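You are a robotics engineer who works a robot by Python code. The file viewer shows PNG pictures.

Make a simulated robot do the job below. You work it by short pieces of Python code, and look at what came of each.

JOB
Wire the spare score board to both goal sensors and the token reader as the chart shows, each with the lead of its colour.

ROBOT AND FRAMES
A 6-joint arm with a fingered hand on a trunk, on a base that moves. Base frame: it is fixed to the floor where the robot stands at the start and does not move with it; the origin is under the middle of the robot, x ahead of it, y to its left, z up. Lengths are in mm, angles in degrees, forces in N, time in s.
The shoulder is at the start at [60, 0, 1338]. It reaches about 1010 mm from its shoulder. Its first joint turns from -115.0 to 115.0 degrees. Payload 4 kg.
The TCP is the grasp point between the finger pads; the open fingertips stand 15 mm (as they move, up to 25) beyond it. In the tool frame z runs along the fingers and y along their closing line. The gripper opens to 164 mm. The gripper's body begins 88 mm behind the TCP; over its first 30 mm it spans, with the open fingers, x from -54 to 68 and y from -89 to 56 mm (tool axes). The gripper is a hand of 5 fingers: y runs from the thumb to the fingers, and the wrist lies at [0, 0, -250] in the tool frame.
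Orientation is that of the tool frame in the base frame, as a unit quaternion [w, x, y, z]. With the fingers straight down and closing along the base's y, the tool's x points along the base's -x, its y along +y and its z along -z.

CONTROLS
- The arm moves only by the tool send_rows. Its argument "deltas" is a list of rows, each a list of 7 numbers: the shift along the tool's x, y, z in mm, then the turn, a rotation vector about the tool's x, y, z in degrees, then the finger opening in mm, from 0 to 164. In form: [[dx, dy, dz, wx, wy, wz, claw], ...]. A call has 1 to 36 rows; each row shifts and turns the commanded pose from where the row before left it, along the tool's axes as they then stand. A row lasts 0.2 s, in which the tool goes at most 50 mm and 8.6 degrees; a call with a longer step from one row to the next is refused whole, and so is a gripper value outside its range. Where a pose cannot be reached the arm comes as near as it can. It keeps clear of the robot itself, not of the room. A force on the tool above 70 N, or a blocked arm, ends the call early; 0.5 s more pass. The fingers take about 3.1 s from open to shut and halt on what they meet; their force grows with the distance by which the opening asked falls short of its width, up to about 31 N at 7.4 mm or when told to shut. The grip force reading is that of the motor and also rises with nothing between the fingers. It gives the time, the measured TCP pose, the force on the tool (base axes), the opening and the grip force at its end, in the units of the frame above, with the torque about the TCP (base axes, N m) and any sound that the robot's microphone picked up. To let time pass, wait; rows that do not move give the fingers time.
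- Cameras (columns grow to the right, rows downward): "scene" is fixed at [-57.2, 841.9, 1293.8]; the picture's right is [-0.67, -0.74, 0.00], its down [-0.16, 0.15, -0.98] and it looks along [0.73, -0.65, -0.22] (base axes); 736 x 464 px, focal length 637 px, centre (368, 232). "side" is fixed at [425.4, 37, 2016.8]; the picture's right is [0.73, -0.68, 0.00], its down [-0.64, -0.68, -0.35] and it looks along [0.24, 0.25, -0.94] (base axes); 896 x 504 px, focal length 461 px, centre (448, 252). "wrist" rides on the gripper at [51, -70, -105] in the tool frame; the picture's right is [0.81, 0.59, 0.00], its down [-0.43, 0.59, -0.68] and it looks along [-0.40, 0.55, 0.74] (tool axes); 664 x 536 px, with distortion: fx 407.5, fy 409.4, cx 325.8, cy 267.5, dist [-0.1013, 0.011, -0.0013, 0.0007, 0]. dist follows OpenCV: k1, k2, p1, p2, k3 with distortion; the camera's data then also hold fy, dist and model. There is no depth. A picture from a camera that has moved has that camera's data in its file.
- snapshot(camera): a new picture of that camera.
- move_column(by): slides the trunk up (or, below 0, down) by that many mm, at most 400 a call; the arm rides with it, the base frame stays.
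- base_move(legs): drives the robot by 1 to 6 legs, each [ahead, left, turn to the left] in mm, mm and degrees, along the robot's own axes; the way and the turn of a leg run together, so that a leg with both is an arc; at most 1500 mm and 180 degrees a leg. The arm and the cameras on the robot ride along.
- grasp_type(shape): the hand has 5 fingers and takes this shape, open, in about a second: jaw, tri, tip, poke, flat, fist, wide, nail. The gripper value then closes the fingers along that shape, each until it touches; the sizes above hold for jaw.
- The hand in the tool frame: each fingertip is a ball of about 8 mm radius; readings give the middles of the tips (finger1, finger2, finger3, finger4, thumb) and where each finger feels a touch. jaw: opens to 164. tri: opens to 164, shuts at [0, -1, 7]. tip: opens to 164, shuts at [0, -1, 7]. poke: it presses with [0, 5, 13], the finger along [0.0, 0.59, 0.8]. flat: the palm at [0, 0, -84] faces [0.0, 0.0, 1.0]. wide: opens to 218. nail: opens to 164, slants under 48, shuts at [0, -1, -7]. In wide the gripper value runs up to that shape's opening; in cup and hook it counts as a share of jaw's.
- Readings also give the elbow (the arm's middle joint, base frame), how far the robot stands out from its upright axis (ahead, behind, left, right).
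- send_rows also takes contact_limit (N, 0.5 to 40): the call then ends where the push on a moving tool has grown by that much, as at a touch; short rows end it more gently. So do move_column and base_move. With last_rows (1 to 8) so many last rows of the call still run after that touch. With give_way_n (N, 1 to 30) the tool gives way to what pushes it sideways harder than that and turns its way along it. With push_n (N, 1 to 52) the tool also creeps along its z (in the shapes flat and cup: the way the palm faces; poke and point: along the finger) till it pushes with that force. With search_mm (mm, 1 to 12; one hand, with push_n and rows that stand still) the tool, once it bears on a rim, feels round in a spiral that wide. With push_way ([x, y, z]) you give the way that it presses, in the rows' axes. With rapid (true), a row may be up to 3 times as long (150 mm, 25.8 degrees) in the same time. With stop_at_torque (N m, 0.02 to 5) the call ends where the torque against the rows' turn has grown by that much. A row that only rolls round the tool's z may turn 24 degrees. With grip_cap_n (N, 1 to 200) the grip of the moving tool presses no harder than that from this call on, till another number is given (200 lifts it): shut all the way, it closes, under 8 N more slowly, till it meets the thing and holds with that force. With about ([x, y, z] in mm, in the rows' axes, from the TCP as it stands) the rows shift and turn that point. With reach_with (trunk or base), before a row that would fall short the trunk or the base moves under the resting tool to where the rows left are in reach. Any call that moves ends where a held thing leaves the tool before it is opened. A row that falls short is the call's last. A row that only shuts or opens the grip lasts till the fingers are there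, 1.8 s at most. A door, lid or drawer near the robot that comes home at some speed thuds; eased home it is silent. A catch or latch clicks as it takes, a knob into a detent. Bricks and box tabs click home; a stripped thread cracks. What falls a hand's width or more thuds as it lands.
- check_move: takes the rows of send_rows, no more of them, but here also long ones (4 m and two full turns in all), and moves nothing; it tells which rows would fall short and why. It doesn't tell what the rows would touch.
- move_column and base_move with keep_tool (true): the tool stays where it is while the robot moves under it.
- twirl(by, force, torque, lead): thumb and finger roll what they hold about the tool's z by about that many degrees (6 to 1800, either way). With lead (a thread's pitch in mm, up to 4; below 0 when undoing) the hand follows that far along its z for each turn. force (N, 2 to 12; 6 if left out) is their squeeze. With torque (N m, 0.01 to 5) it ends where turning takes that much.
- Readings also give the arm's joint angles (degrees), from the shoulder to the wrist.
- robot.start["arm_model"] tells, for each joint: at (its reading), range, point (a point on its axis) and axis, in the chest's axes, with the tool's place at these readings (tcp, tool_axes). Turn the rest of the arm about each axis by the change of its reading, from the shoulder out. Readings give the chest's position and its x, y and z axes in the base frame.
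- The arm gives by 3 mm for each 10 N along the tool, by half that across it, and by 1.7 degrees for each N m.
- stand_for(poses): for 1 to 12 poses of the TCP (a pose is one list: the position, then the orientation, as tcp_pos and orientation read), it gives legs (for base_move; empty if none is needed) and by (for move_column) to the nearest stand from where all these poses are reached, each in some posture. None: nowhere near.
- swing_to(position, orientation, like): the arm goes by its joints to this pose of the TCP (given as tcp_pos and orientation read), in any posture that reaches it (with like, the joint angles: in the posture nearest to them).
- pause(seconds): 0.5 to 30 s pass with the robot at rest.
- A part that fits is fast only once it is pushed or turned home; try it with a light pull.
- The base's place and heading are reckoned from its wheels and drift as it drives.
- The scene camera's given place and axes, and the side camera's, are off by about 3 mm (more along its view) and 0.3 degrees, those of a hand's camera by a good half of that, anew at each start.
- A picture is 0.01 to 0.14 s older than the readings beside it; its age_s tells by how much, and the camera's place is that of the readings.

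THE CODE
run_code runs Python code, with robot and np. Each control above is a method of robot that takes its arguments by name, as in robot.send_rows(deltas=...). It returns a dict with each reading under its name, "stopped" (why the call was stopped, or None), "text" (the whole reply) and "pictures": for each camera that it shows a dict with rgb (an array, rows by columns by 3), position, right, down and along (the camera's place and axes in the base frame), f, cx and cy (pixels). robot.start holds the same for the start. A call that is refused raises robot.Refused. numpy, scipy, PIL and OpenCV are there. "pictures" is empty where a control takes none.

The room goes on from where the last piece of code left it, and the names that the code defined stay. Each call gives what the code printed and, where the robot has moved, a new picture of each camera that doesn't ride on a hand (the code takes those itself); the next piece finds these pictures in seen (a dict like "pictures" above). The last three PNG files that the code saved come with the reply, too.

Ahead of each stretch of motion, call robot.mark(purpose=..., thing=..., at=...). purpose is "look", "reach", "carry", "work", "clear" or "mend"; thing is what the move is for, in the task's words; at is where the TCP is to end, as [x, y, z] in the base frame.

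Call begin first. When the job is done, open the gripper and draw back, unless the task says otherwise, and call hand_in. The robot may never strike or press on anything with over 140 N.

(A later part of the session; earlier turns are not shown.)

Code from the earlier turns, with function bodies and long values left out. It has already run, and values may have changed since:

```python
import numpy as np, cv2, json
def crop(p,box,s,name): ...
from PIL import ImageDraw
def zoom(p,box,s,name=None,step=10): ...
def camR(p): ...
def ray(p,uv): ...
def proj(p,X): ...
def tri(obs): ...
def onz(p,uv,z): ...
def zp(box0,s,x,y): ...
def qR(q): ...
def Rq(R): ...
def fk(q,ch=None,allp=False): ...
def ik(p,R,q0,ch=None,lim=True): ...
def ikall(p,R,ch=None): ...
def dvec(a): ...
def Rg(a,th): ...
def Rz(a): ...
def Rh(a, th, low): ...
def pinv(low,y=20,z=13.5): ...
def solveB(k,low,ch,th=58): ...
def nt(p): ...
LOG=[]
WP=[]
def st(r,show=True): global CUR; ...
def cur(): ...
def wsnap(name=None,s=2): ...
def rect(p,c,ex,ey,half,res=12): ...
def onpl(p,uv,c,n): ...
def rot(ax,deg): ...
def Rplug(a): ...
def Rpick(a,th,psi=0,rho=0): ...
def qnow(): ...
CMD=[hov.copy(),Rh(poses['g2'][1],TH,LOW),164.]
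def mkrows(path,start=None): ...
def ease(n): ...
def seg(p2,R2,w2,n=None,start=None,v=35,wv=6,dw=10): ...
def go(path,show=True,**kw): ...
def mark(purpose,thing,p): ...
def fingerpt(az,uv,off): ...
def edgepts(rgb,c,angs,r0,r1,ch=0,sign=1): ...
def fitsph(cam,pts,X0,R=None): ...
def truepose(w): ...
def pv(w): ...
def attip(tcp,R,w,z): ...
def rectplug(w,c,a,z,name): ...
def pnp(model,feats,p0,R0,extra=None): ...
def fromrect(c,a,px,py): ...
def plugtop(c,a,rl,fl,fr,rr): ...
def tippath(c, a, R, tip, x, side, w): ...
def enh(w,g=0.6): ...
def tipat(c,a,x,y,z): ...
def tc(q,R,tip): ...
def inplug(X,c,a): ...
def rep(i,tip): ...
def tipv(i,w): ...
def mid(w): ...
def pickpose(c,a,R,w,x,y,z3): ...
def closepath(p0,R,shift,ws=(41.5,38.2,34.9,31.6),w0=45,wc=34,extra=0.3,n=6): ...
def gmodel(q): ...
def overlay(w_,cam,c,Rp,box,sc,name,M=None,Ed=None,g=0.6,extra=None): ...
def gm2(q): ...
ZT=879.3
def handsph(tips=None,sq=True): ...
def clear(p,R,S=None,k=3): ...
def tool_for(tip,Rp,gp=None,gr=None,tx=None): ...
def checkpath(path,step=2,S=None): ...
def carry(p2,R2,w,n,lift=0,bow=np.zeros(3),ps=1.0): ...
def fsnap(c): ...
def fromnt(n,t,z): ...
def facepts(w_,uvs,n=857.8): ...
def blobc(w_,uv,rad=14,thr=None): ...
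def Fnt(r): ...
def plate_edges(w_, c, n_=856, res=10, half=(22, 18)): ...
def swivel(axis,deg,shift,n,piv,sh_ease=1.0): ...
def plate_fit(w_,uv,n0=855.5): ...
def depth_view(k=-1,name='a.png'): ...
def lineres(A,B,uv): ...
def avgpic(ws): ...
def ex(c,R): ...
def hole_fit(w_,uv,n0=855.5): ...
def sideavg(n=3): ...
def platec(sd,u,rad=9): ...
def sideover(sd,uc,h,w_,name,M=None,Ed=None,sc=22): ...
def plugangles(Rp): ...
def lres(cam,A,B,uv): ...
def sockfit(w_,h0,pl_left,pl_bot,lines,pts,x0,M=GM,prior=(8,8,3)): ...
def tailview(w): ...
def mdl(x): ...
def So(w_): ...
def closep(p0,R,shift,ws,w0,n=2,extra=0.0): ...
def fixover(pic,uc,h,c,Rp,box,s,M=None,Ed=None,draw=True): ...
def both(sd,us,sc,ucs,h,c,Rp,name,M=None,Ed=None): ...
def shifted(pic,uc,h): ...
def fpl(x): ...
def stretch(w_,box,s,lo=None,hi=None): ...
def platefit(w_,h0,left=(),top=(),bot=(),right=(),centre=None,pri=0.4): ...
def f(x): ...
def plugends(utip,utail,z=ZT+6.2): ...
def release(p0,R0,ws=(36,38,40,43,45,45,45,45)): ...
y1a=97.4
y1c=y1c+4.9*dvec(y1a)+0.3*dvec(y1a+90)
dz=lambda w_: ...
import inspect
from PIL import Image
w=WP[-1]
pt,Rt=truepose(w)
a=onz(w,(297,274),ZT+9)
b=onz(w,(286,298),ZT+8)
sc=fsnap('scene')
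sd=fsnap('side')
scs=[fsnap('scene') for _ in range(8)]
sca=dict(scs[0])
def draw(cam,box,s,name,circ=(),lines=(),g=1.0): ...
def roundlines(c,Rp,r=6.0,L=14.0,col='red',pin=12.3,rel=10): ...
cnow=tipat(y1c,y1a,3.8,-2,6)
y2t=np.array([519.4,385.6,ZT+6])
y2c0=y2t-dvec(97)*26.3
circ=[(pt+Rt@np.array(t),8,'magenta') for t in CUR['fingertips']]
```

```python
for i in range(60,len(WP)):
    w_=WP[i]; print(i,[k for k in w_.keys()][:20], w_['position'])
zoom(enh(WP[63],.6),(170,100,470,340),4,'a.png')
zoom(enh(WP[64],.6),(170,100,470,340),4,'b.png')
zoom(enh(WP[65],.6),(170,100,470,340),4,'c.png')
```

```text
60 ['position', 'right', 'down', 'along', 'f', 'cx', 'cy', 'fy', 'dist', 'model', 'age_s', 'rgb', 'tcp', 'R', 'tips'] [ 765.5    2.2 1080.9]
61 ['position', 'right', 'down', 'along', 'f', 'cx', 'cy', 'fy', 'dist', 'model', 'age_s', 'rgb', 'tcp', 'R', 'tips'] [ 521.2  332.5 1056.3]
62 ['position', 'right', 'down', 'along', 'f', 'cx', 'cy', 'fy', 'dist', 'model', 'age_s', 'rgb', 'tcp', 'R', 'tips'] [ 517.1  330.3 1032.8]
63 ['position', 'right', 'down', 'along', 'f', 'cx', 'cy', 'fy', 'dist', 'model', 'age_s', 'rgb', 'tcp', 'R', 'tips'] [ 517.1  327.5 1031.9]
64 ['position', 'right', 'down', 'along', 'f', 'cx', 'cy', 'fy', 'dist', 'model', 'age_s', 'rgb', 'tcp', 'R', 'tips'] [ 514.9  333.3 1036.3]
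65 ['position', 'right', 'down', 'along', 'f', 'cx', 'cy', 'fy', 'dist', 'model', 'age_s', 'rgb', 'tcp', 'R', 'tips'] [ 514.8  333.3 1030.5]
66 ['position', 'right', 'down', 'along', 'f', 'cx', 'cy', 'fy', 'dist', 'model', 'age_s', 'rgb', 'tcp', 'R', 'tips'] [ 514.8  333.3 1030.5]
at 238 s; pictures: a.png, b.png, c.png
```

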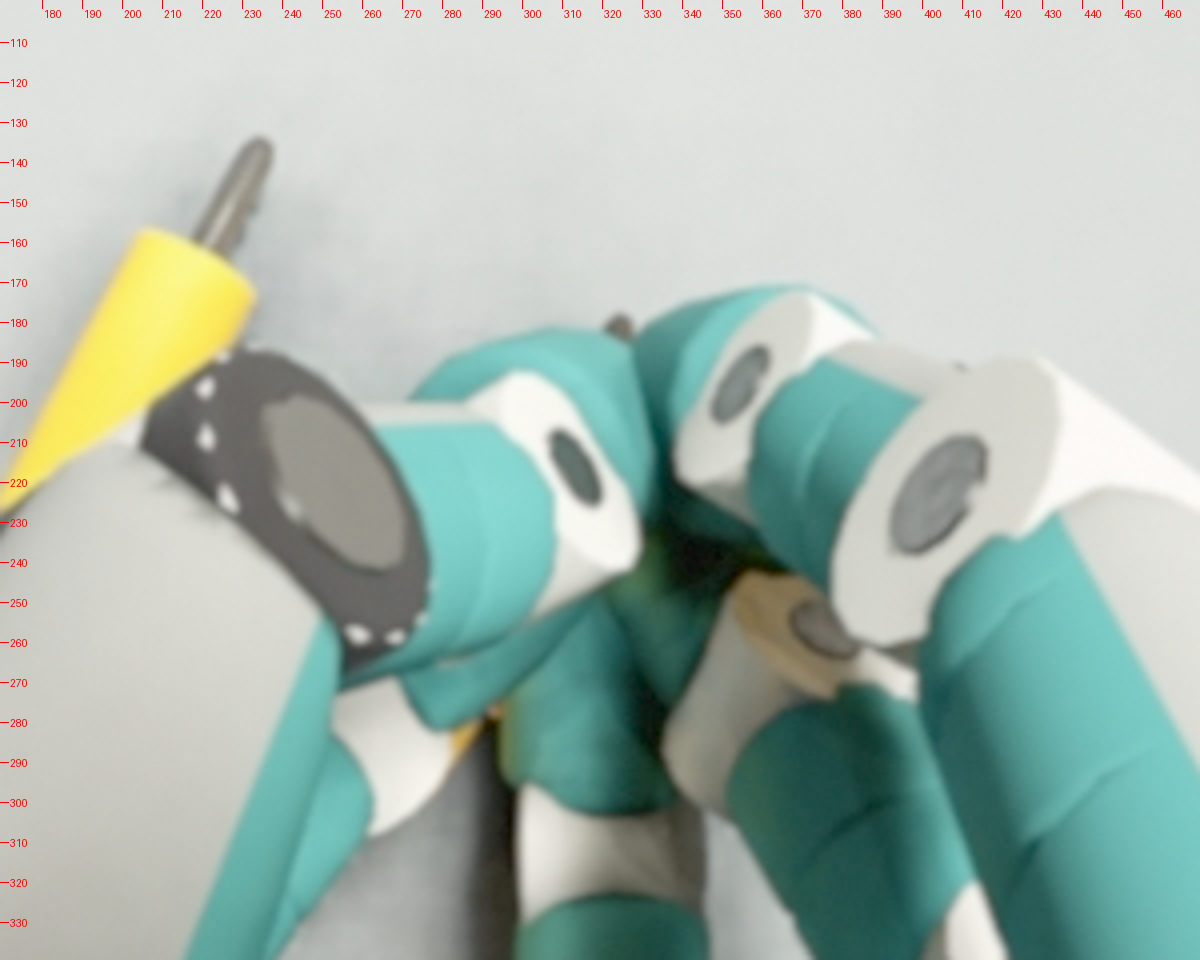

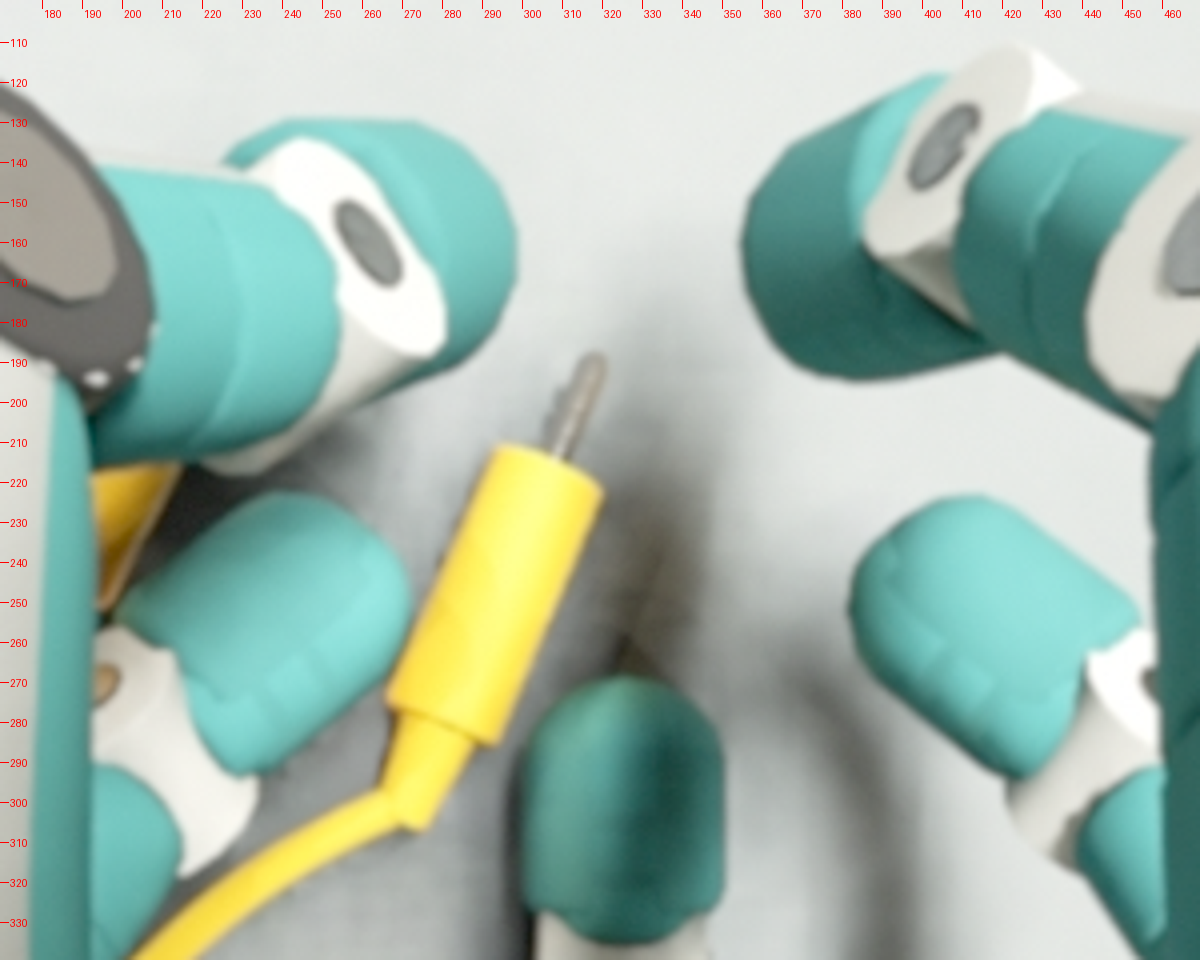

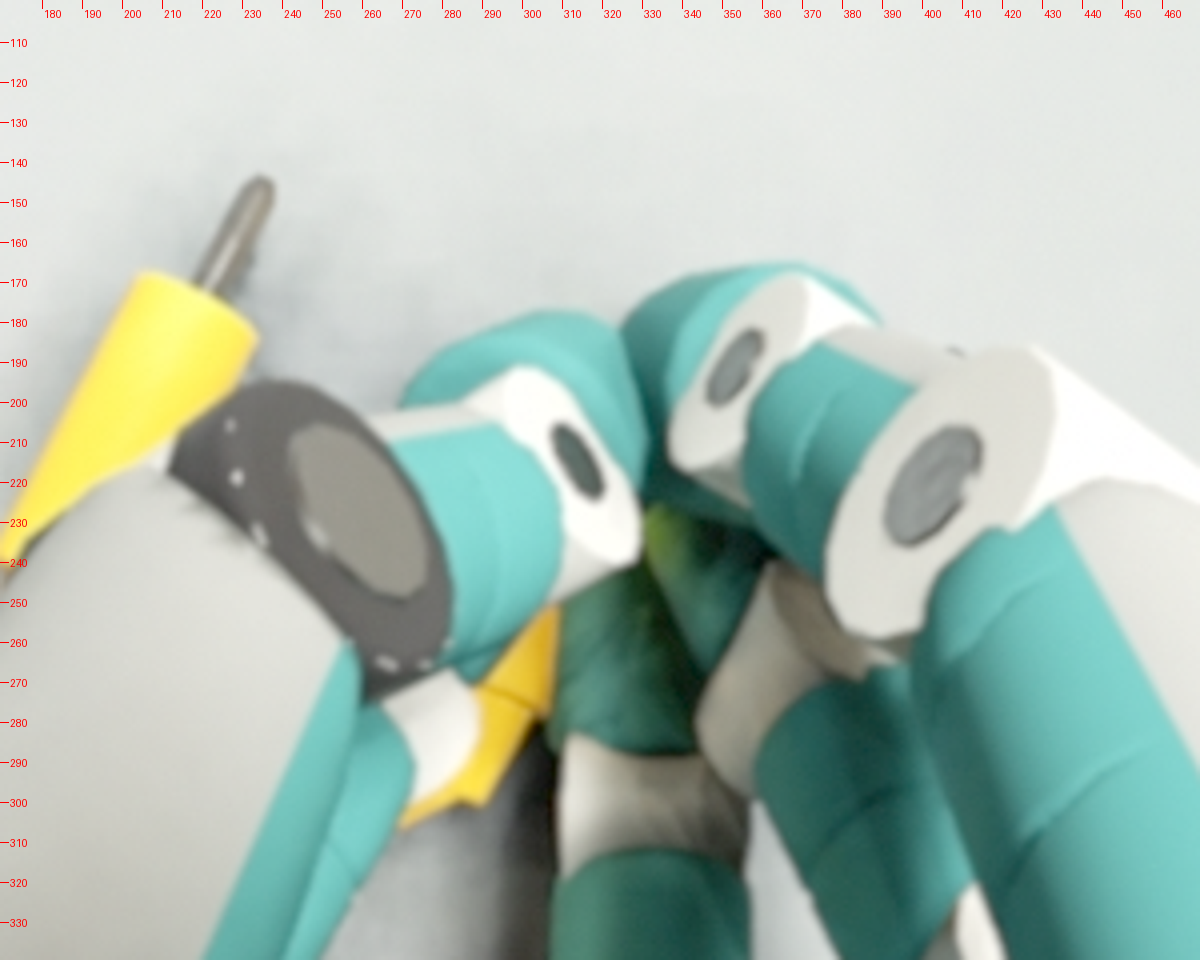

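```python
y1c=np.array([560.5,372.1,ZT+6]); y1a=99.6
R1=Rpick(y1a,40,0,0)
p=pickpose(y1c,y1a,R1,44,-13,0,15)
for i in range(5): print(i+1,inplug(p+R1@tipv(i,44),y1c,y1a))
print(p,CMD[0])
c0,Rc0=cur()[:2]
mark('mend','yellow lead plug',p)
pth=seg(CMD[0]+np.array([0,0,3.]),CMD[1],10,n=1)
pth=pth+seg(p,R1,44,n=4,start=pth[-1])+[(p,R1,44)]*2
for q_ in pth: print(q_[0],q_[2],[round(inplug(q_[0]+q_[1]@tipv(i,q_[2]),y1c,y1a)[2],1) for i in (2,3)])
```

```text
1 [28.57  0.   49.88]
2 [ 12.69 -28.53  36.56]
3 [-13.   -17.63  15.  ]
4 [-13.    17.63  15.  ]
5 [12.69 28.53 36.56]
[560.29 373.37 915.03] [560.85 368.65 907.13]
[560.85 368.65 910.13] 10.0 [np.float64(18.4), np.float64(18.7)]
[560.77 369.38 910.89] 18.5 [np.float64(16.8), np.float64(17.1)]
[560.57 371.01 912.58] 27.0 [np.float64(16.3), np.float64(16.6)]
[560.37 372.64 914.28] 35.5 [np.float64(16.2), np.float64(16.3)]
[560.29 373.37 915.03] 44.0 [np.float64(15.0), np.float64(15.0)]
[560.29 373.37 915.03] 44 [np.float64(15.0), np.float64(15.0)]
[560.29 373.37 915.03] 44 [np.float64(15.0), np.float64(15.0)]
at 238 s; pictures: none, as the robot has not moved
```

```python
r=go(pth)
w=wsnap()
pt,Rt=truepose(w); print(pt,CMD[0])
rectplug(enh(w,.8),y1c,y1a,ZT+6,'a.png')
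zoom(enh(w,.7),(170,100,470,340),4,'b.png')
for i,t in enumerate(CUR['fingertips']): print(i+1,inplug(pt+Rt@np.array(t),y1c,y1a))
```

```text
t 241.7 tcp [560.4, 372.8, 912.7] nt [658.77 138.02 912.7 ] F [-0.3, 0.0, -0.6] M [-0.03, 0.02, 0.01] w 46.8 gf 0.1 stop None
  q [-25.9, 60.1, 0.0, 102.3, -95.5, -38.5, 135.7] chest [91.7, 1.3, 1337.8]
  err [ 0.11 -0.57 -2.33] [-0.04  0.03  0.3 ] tips [[28.7, -8.7, 6.6], [17.5, 24.0, 5.8], [-19.9, 26.1, 5.6], [-30.7, -8.9, 4.4], [0.3, -29.5, 6.1]]
  >> mean force: [-0.05, -0.12, -0.15]
  >> joints allow a turn about the tool's z of: [30.0, -300.0]
wrist pic 67
[559.7  372.64 911.8 ] [560.29 373.37 915.03]
2 32.8 -15.2 -18.6 889.6
2 25 -10.4 -14.0 893.6
3 32.0 -14.9 19.4 890.0
3 25 -10.6 15.4 893.7
1 [27.86  0.22 46.76]
2 [ 11.61 -27.48  33.97]
3 [-16.28 -18.04  10.81]
4 [-16.83  18.58  12.13]
5 [11.64 28.72 33.92]
at 242 s; pictures: scene, side, a.png, b.png
```

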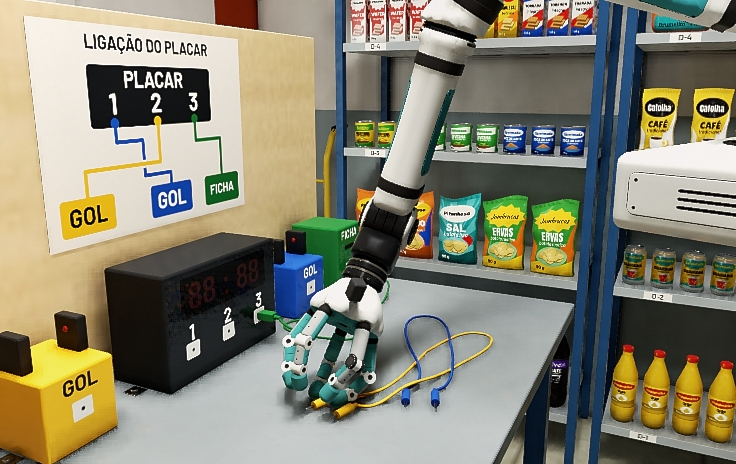

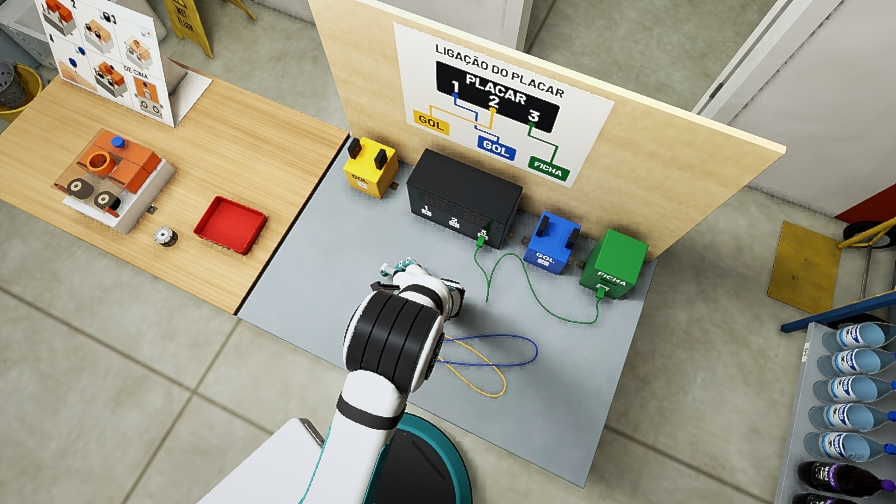

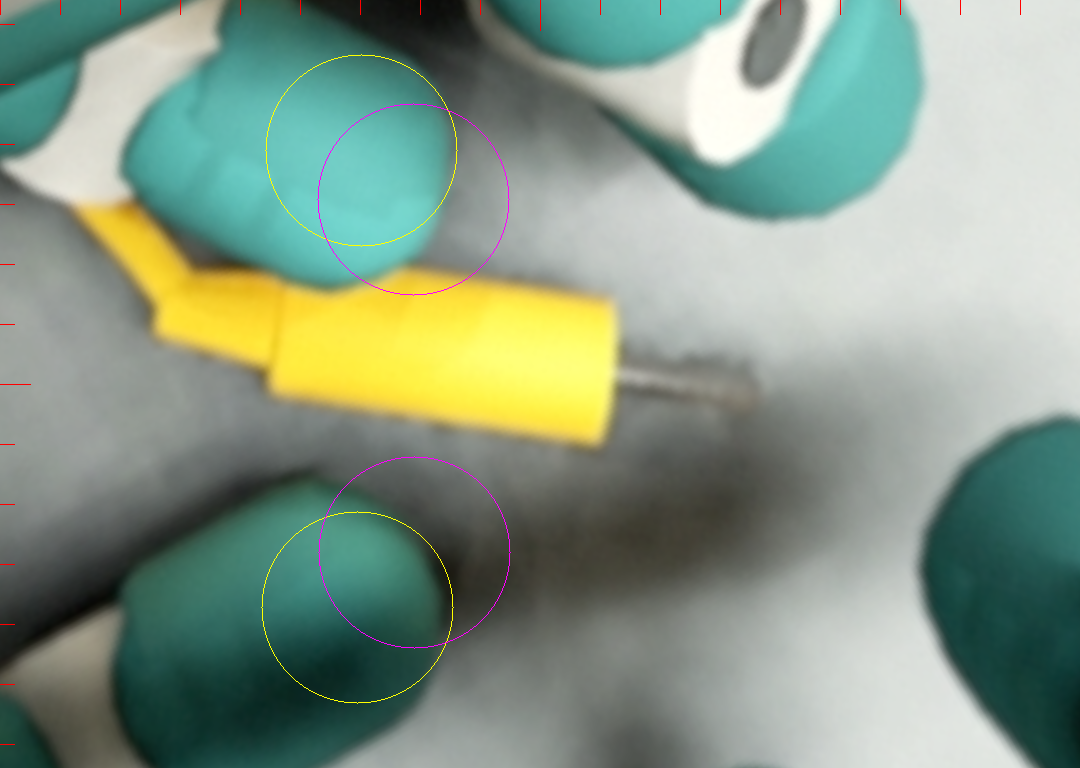

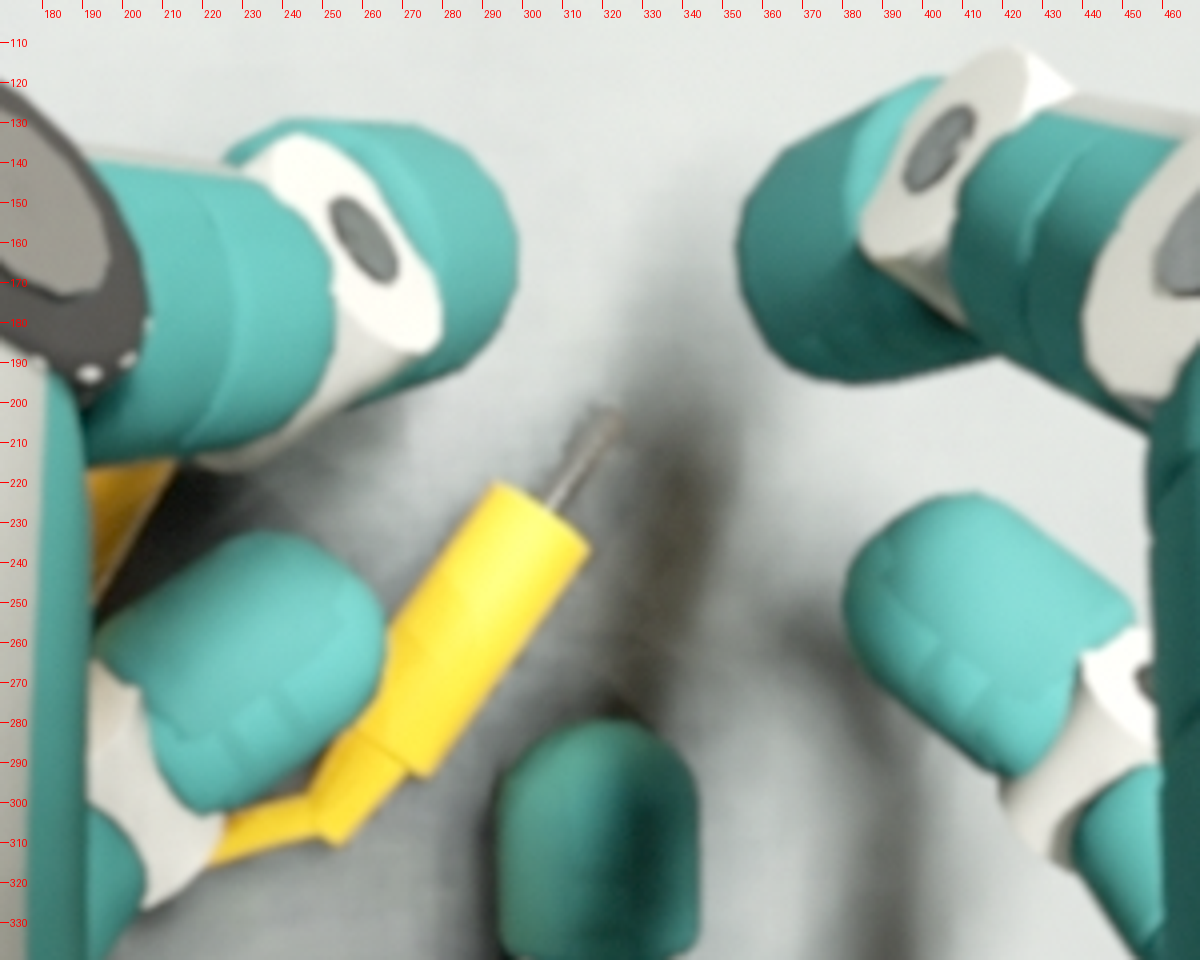

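```python
CMD[0]=(pt+cur()[0])/2
c=tipat(y1c,y1a,-8.2,3.0,6); y1c=np.array(c); y1a=91.6
R1=Rpick(y1a,40,0,0)
pa=pickpose(y1c,y1a,R1,44,-13,0,11.5); pb=pickpose(y1c,y1a,R1,44,-13,0,5.5)
mark('mend','yellow lead plug',pb)
pth=seg(pa,R1,44,n=3)
pth=pth+[(pa+(pb-pa)*k/6,R1,44) for k in range(1,7)]
r=go(pth,contact_limit=1.5)
w=wsnap()
pt,Rt=truepose(w); print(pt,CMD[0])
rectplug(enh(w,.8),y1c,y1a,ZT+6,'a.png')
for i,t in enumerate(CUR['fingertips']): print(i+1,inplug(pt+Rt@np.array(t),y1c,y1a))
```

```text
t 243.9 tcp [557.7, 365.5, 909.1] nt [653.55 132.25 909.1 ] F [1.1, -0.1, 0.8] M [-0.01, 0.02, 0.0] w 43.9 gf 0.1 stop stopped in row 9: the force on the tool changed by as much as was asked; the commanded pose now lies on the row's line, as far along as the tool got
  q [-26.1, 59.2, 0.0, 106.9, -82.1, -36.0, 129.2] chest [91.6, 1.2, 1337.8]
  err [-1.17  0.7   3.57] [-0.08 -0.21  0.06] tips [[28.9, -9.9, 7.1], [18.1, 24.1, 5.3], [-17.5, 23.4, 7.0], [-27.9, -8.9, 6.2], [0.3, -29.5, 6.1]]
  >> touch: [-, -, [-24.6, 25.4, 11.8], -, -]
  >> joints allow a turn about the tool's z of: [40.0, -300.0]
  >> stopped in row 9: the force on the tool changed by as much as was asked; the commanded pose now lies on the row's line, as far along as the tool got
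wrist pic 68
[558.23 365.96 906.81] [557.7 365.5 909.1]
2 29.2 -11.4 -16.6 886.5
2 25 -8.7 -14.1 888.7
3 29.3 -11.4 17.8 886.4
3 25 -8.7 15.3 888.6
1 [30.44  1.12 41.69]
2 [ 13.34 -27.91  29.82]
3 [-11.34 -16.3    6.86]
4 [-11.76  17.64   7.42]
5 [13.61 28.57 28.78]
at 244 s; pictures: scene, side, a.png
```

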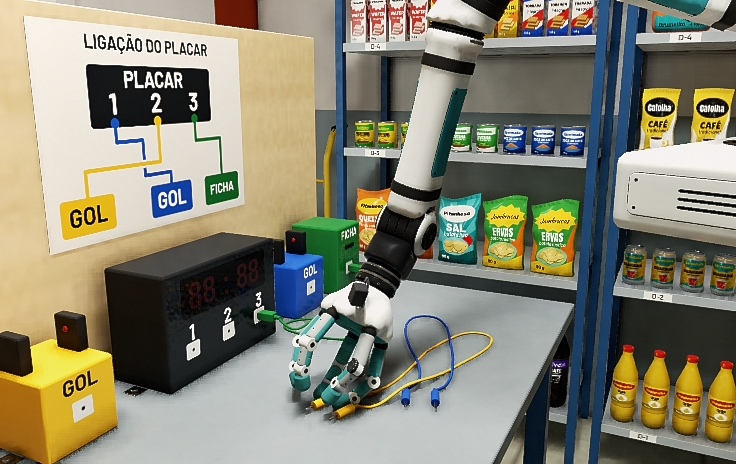

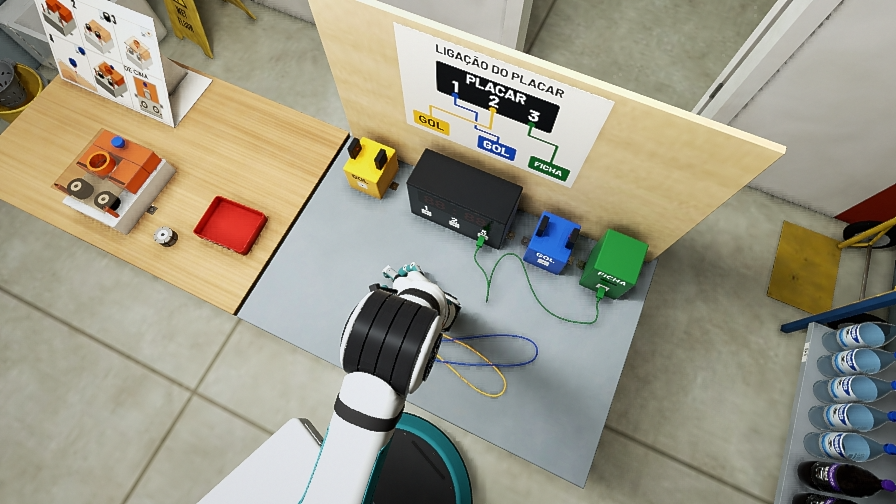

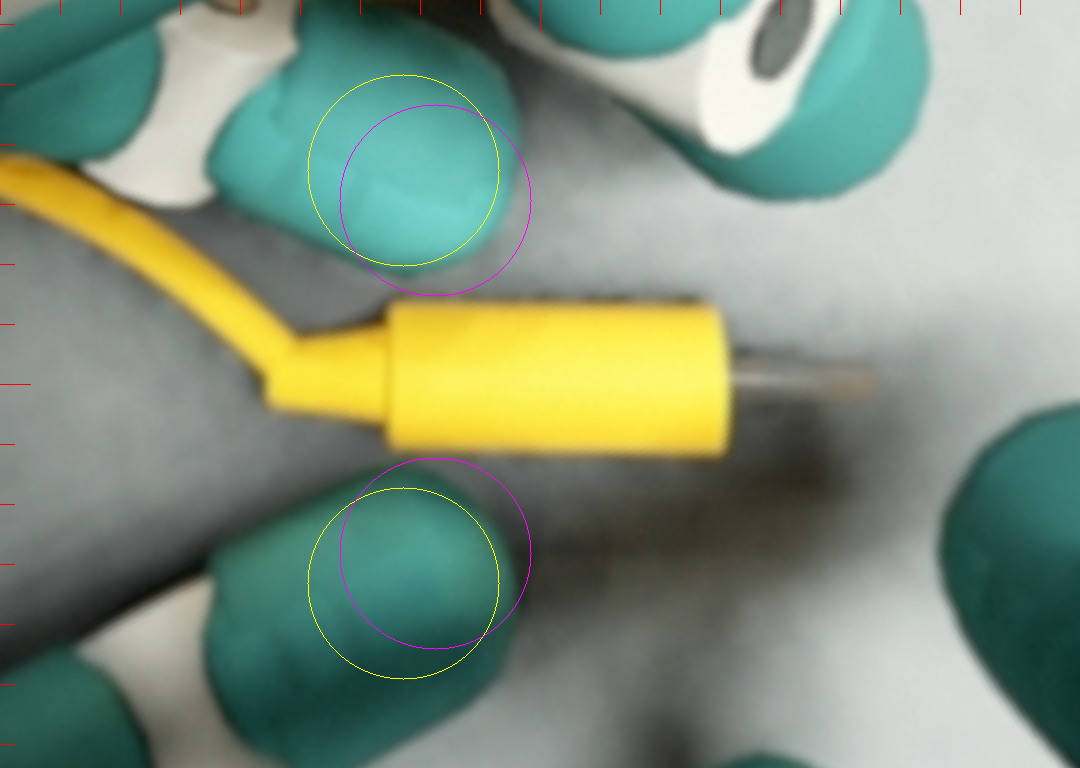

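```python
p0=CMD[0].copy(); R0=CMD[1].copy()
mark('mend','yellow lead plug',p0-np.array([0,0,4]))
pth=[]
for k,w_ in enumerate([40.7,37.4,34.1,30.8]):
    dzz=(R1@(mid(w_)-mid(44)))[2]+min(k+1,2)*0.35
    pth.append((p0-np.array([0,0,dzz]),R0,w_))
pth+= [pth[-1]]*3
r=go(pth,grip_cap_n=8)
w=wsnap()
pt,Rt=truepose(w); print(pt,CMD[0])
rectplug(enh(w,.8),y1c,y1a,ZT+6,'a.png')
for i,t in enumerate(CUR['fingertips']): print(i+1,inplug(pt+Rt@np.array(t),y1c,y1a))
```

```text
t 246.0 tcp [558.8, 365.3, 905.3] nt [654.5  131.66 905.3 ] F [-0.5, 0.4, 0.7] M [-0.01, -0.01, 0.0] w 30.7 gf 0.0 stop None
  q [-26.2, 59.8, 0.0, 106.6, -81.7, -36.1, 128.8] chest [91.6, 1.3, 1337.8]
  err [ 1.1  -0.2   0.33] [ 0.06 -0.09 -0.03] tips [[21.9, -6.5, 6.1], [12.8, 18.7, 7.0], [-12.9, 19.7, 6.4], [-22.1, -7.0, 6.1], [-0.2, -22.2, 7.2]]
  >> mean force: [0.38, 0.17, 0.49]
  >> joints allow a turn about the tool's z of: [40.0, -300.0]
wrist pic 69
[558.79 365.13 905.22] [557.7  365.5  904.97]
2 23.5 -8.7 -13.9 887.9
2 25 -9.6 -14.7 887.2
3 23.2 -8.4 13.6 888.0
3 25 -9.6 14.7 887.0
1 [23.03 -0.46 35.93]
2 [ 11.01 -21.68  24.79]
3 [ -8.34 -14.77   9.3 ]
4 [-8.91 13.47  9.06]
5 [11.36 21.24 24.58]
at 246 s; pictures: scene, side, a.png
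```

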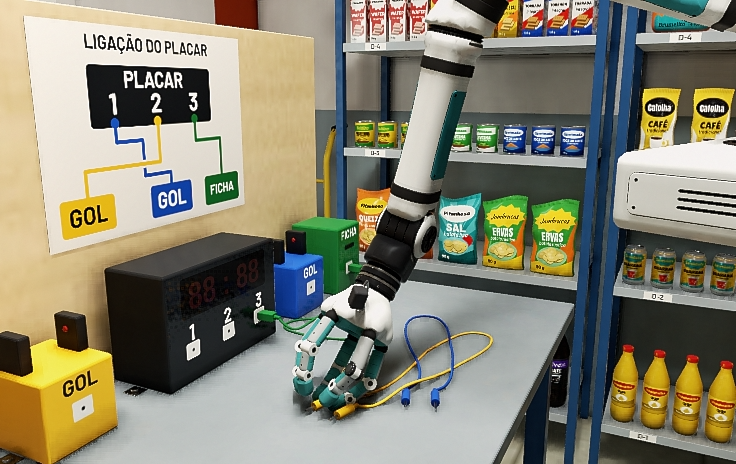

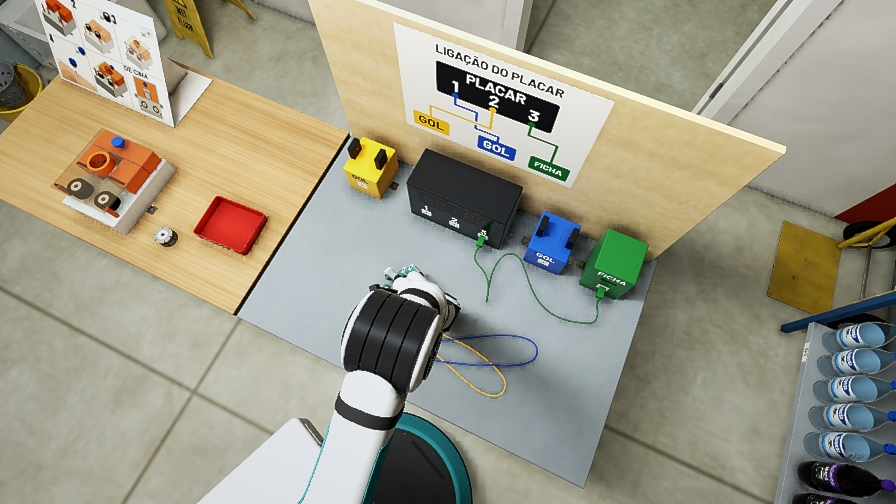

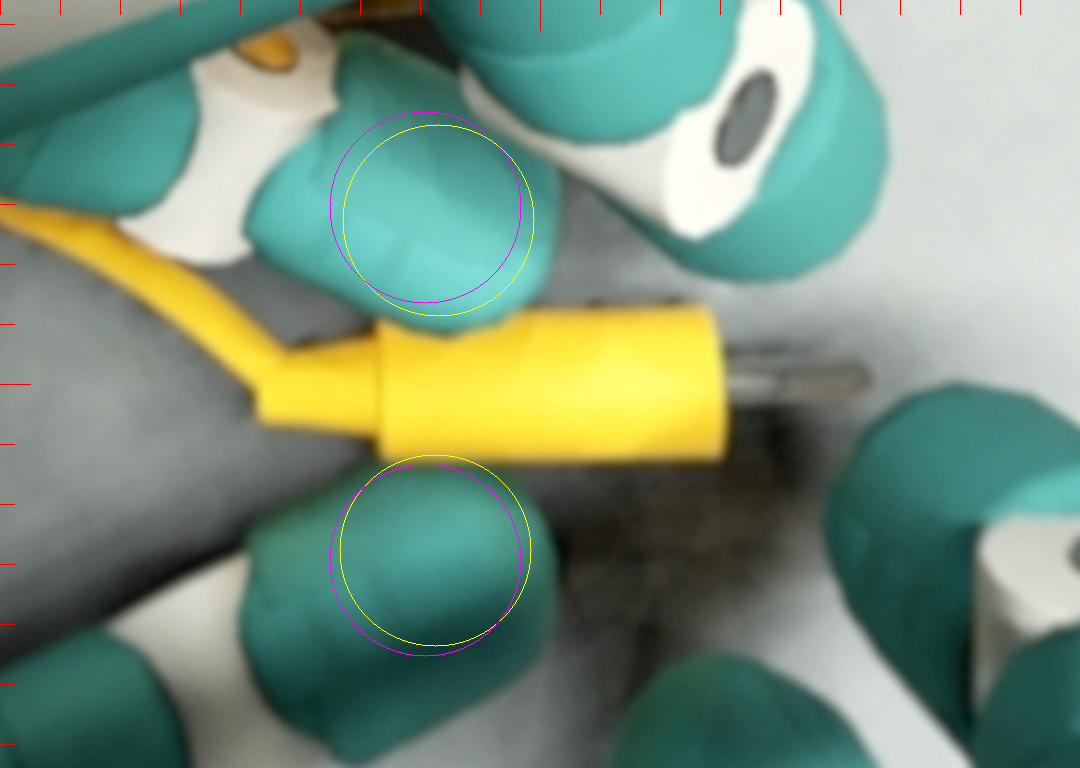

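```python
p0=CMD[0].copy()
pth=[(p0-np.array([0,0,1.0]),R0,30.8)]
for k,w_ in enumerate([27.5,24.2]):
    dzz=(R1@(mid(w_)-mid(30.8)))[2]+1.0+(k+1)*0.25
    pth.append((p0-np.array([0,0,dzz]),R0,w_))
pth+= [pth[-1]]*4
r=go(pth,grip_cap_n=8)
w=wsnap()
pt,Rt=truepose(w); print(pt,CMD[0])
rectplug(enh(w,.8),y1c,y1a,ZT+6,'a.png')
for i,t in enumerate(CUR['fingertips']): print(i+1,inplug(pt+Rt@np.array(t),y1c,y1a))
def savg(c,n=6):
    s=[fsnap(c) for _ in range(n)]; o=dict(s[0]); o['rgb']=np.mean([x['rgb'].astype(float) for x in s],0).astype(np.uint8); return o
draw(savg('scene'),(285,365,365,430),12,'b.png',g=.6);
```

```text
t 247.9 tcp [558.1, 365.6, 904.8] nt [653.96 132.19 904.8 ] F [-1.4, 0.2, 5.0] M [-0.05, 0.05, 0.01] w 23.8 gf 0.1 stop None
  q [-26.2, 60.0, 0.0, 106.4, -81.6, -36.2, 128.6] chest [91.8, 1.4, 1338.3]
  err [0.4  0.1  3.05] [ 0.25 -0.13  0.02] tips [[19.0, -6.8, 6.2], [11.7, 15.6, 6.0], [-11.7, 16.8, 6.8], [-19.5, -7.6, 7.4], [-0.1, -19.8, 7.2]]
  >> mean force: [-0.01, 0.42, 2.48]
  >> touch: [-, -, [-17.8, 16.1, 10.4], [-22.6, -3.1, 11.4], -]
  >> joints allow a turn about the tool's z of: [40.0, -300.0]
wrist pic 70
[557.7  365.91 903.31] [557.7  365.5  901.75]
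2 20.5 -5.9 -11.0 887.6
2 25 -8.7 -13.6 885.2
3 20.9 -6.2 13.4 887.2
3 25 -8.7 15.8 885.1
1 [21.85  1.75 32.26]
2 [ 11.09 -17.32  23.57]
3 [ -5.69 -11.28   8.35]
4 [-5.18 14.33  7.85]
5 [11.7  19.99 22.29]
at 248 s; pictures: scene, side, a.png, b.png
```

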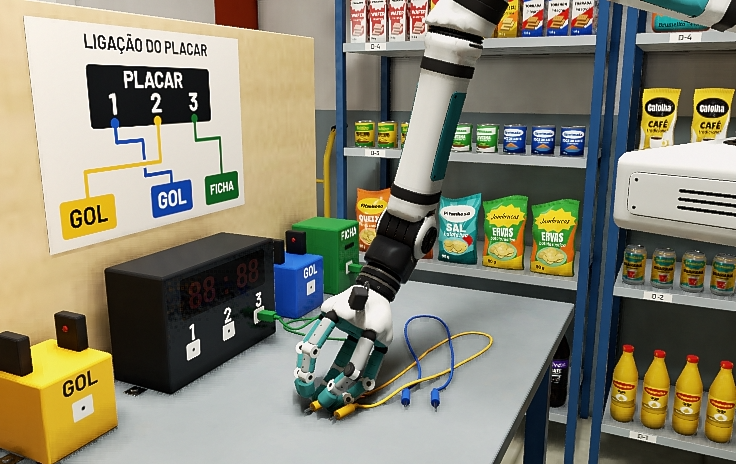

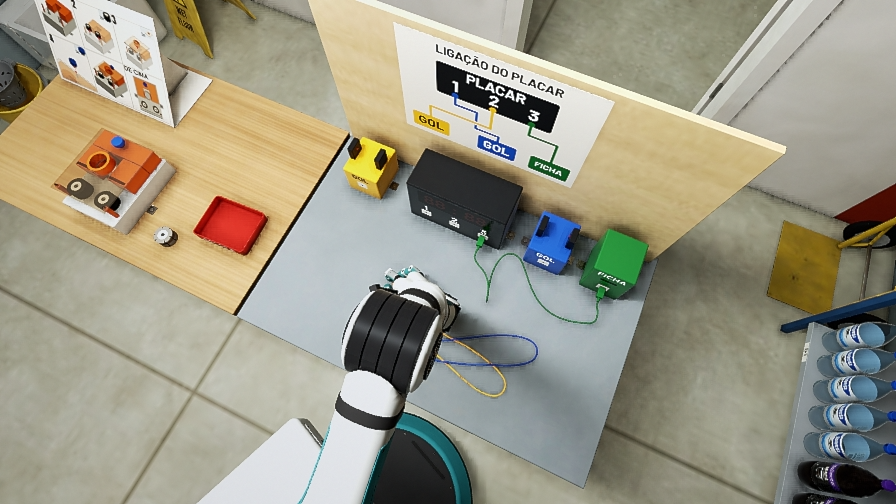

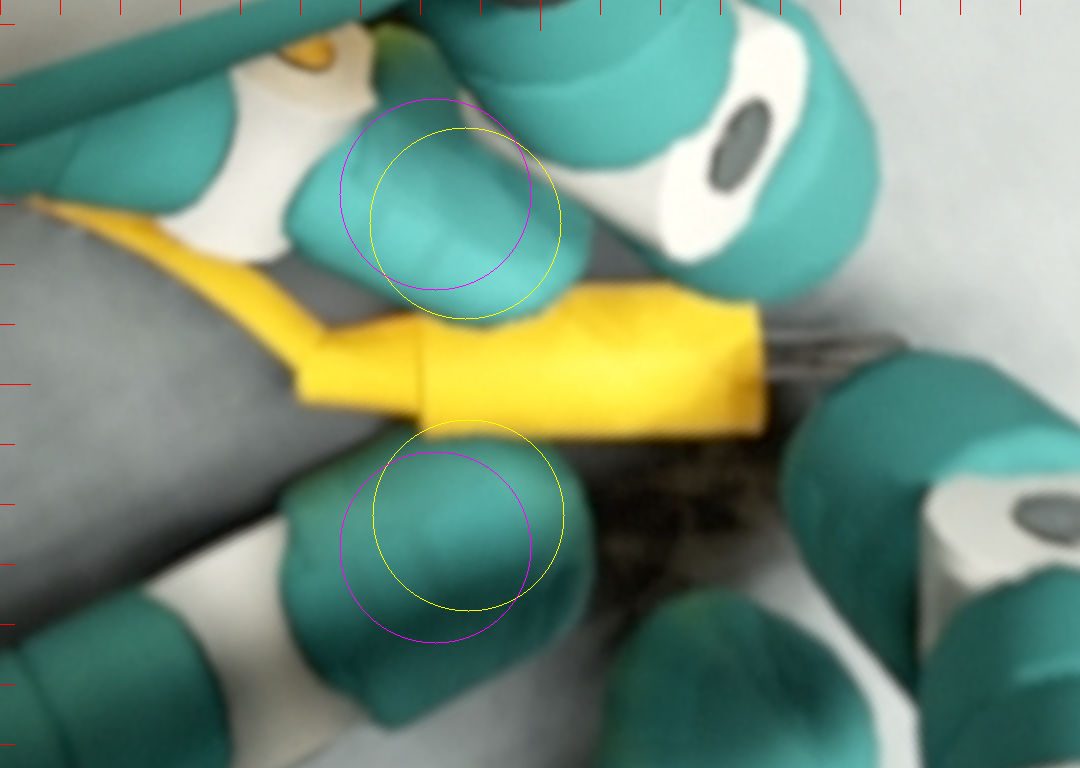

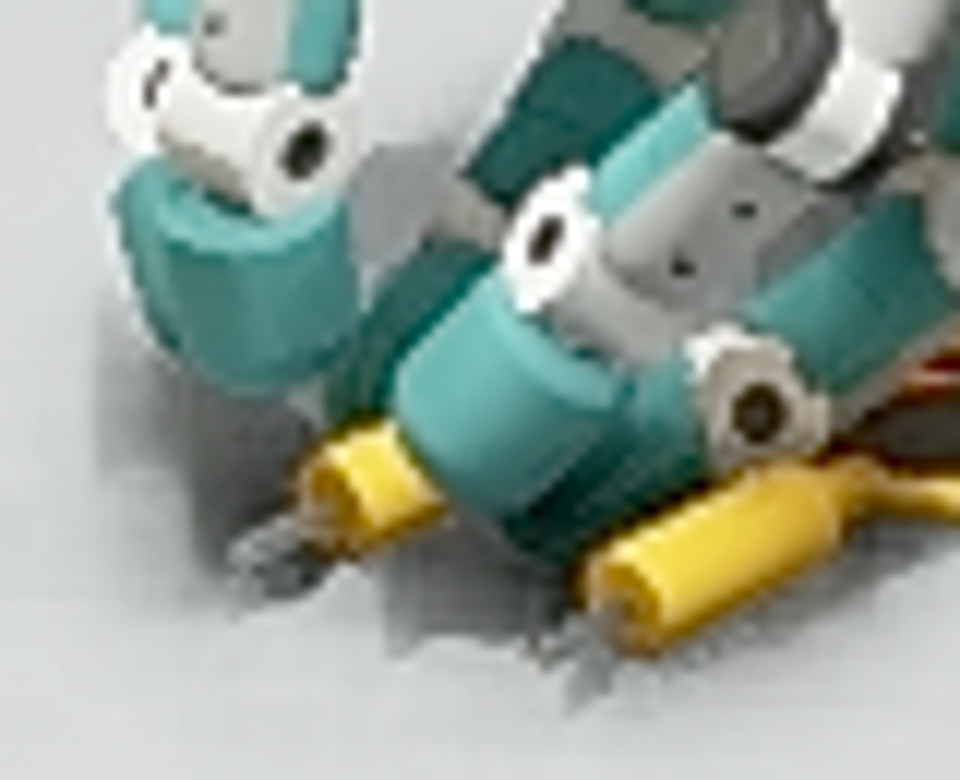

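```python
p0=CMD[0].copy()
pth=[]
for k,w_ in enumerate([20.9,17.6]):
    dzz=(R1@(mid(w_)-mid(24.2)))[2]*0.7
    pth.append((p0-np.array([0,0,dzz]),R0,w_))
pth+= [pth[-1]]*4
r=go(pth,grip_cap_n=8)
w=wsnap()
pt,Rt=truepose(w); print(pt,CMD[0])
rectplug(enh(w,.8),y1c,y1a,ZT+6,'a.png')
for i,t in enumerate(CUR['fingertips']): print(i+1,inplug(pt+Rt@np.array(t),y1c,y1a))
ft=np.array(CUR['fingertips']); print('d34',np.linalg.norm(ft[2]-ft[3]))
draw(savg('scene'),(285,365,365,430),12,'b.png',g=.6);
```

```text
t 249.7 tcp [558.1, 365.1, 902.6] nt [653.77 131.73 902.6 ] F [-0.6, 0.3, 5.8] M [0.02, 0.03, 0.03] w 18.5 gf 0.0 stop None
  q [-26.2, 60.3, 0.0, 106.2, -81.5, -36.2, 128.5] chest [91.8, 1.3, 1338.3]
  err [ 0.4  -0.4   2.05] [ 0.25 -0.13  0.02] tips [[15.7, -4.7, 6.3], [9.0, 13.0, 5.4], [-9.2, 14.7, 6.1], [-15.8, -7.2, 7.6], [0.1, -16.8, 6.6]]
  >> mean force: [-0.22, 0.32, 2.26]
  >> touch: [-, -, [-13.3, 10.6, 8.3], [-16.2, -2.2, 9.9], -]
  >> joints allow a turn about the tool's z of: [40.0, -300.0]
wrist pic 71
[557.49 365.42 903.03] [557.7  365.5  900.55]
2 17.3 -4.5 -8.9 888.9
2 25 -9.2 -13.4 884.9
3 17.4 -4.5 11.5 888.8
3 25 -9.2 16.0 884.8
1 [18.52  1.01 29.48]
2 [  8.9  -13.79  22.61]
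3 [-4.28 -9.84 10.55]
4 [-2.95 13.02  9.61]
5 [10.23 17.3  22.02]
d34 22.922041793871678
at 250 s; pictures: scene, side, a.png, b.png
```

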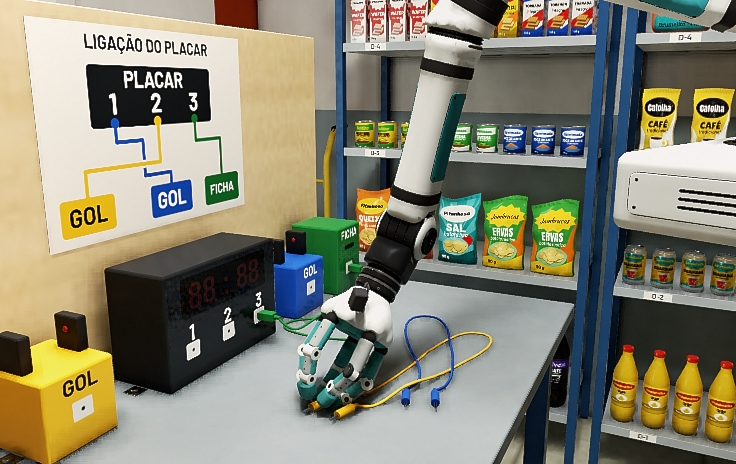

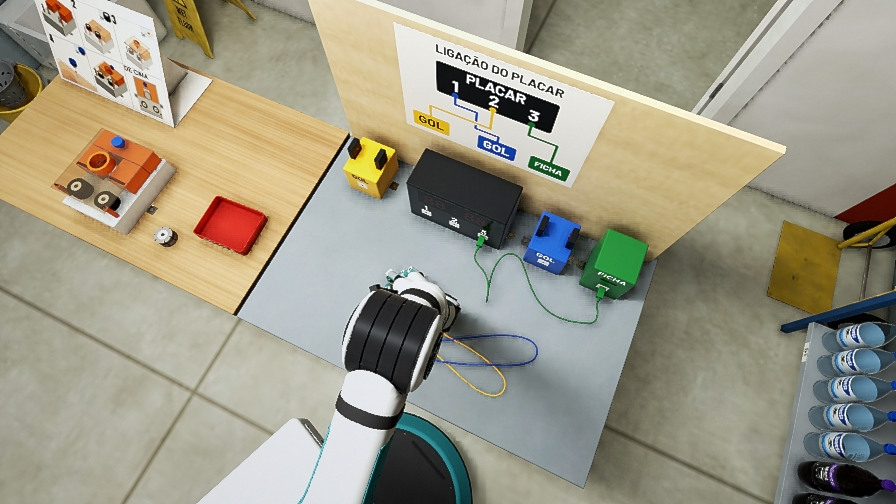

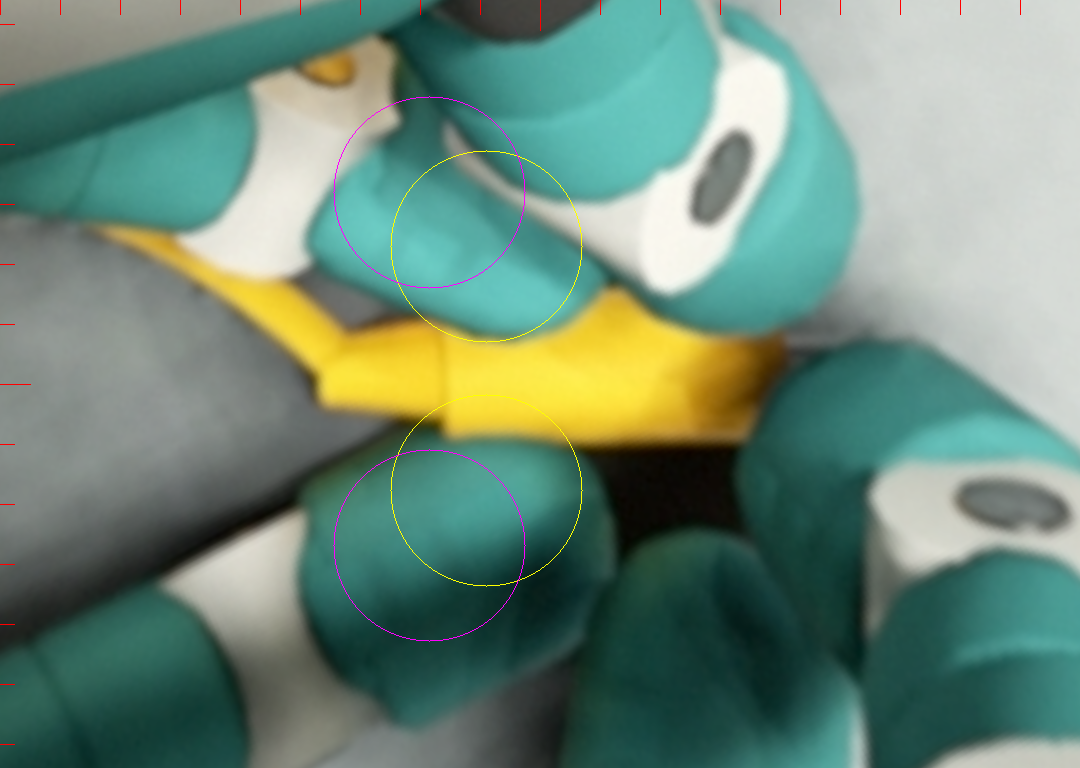

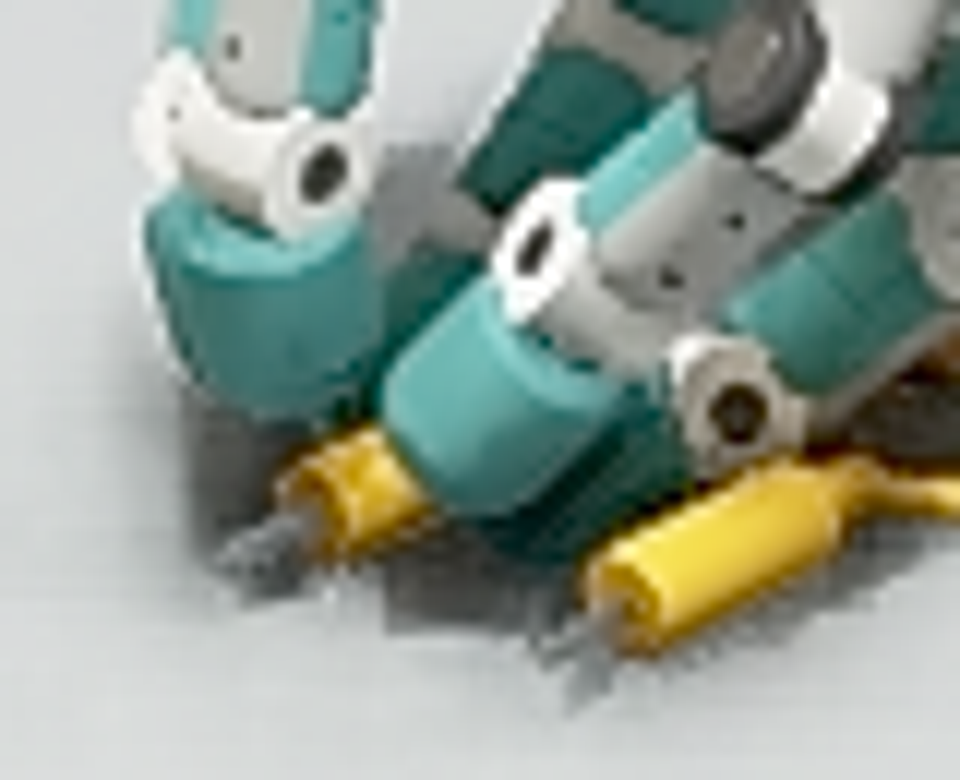

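```python
p0=CMD[0].copy()
mark('carry','yellow lead plug',p0+np.array([0,0,16]))
pth=[(p0+np.array([0,0,z]),R0,17.6) for z in (1.5,3.5,6,9,12.5,16)]
pth+= [pth[-1]]*2
r=go(pth)
w=wsnap()
pt,Rt=truepose(w); print(pt,CMD[0])
zoom(enh(w,.7),(200,130,440,340),5,'a.png')
for i,t in enumerate(CUR['fingertips']): print(i+1,inplug(pt+Rt@np.array(t),y1c,y1a))
ft=np.array(CUR['fingertips']); print('d34',np.linalg.norm(ft[2]-ft[3]))
draw(savg('scene'),(285,360,365,425),12,'b.png',g=.6);
```

```text
t 251.7 tcp [557.8, 364.5, 916.0] nt [653.27 131.28 916.  ] F [-0.1, -0.4, 0.1] M [0.0, 0.0, 0.0] w 19.1 gf 0.0 stop None
  q [-26.2, 58.0, 0.0, 107.7, -82.6, -36.0, 129.8] chest [92.2, 1.5, 1338.2]
  err [ 0.1  -1.   -0.55] [ 0.24 -0.08 -0.13] tips [[15.7, -4.7, 6.3], [9.0, 13.0, 5.4], [-10.5, 14.8, 6.6], [-17.2, -6.2, 6.5], [0.1, -16.8, 6.6]]
  >> mean force: [-0.04, -0.13, -0.07]
  >> touch: [-, -, [-12.6, 9.7, 7.7], [-16.7, -1.2, 8.0], -]
  >> joints allow a turn about the tool's z of: [40.0, -300.0]
wrist pic 72
[558.18 364.25 915.69] [557.7  365.5  916.55]
1 [17.35  0.35 42.11]
2 [  7.7  -14.44  35.25]
3 [ -6.15 -10.18  22.02]
4 [-6.11 11.86 22.07]
5 [ 9.05 16.65 34.67]
d34 22.043139522309428
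at 252 s; pictures: scene, side, a.png, b.png
```

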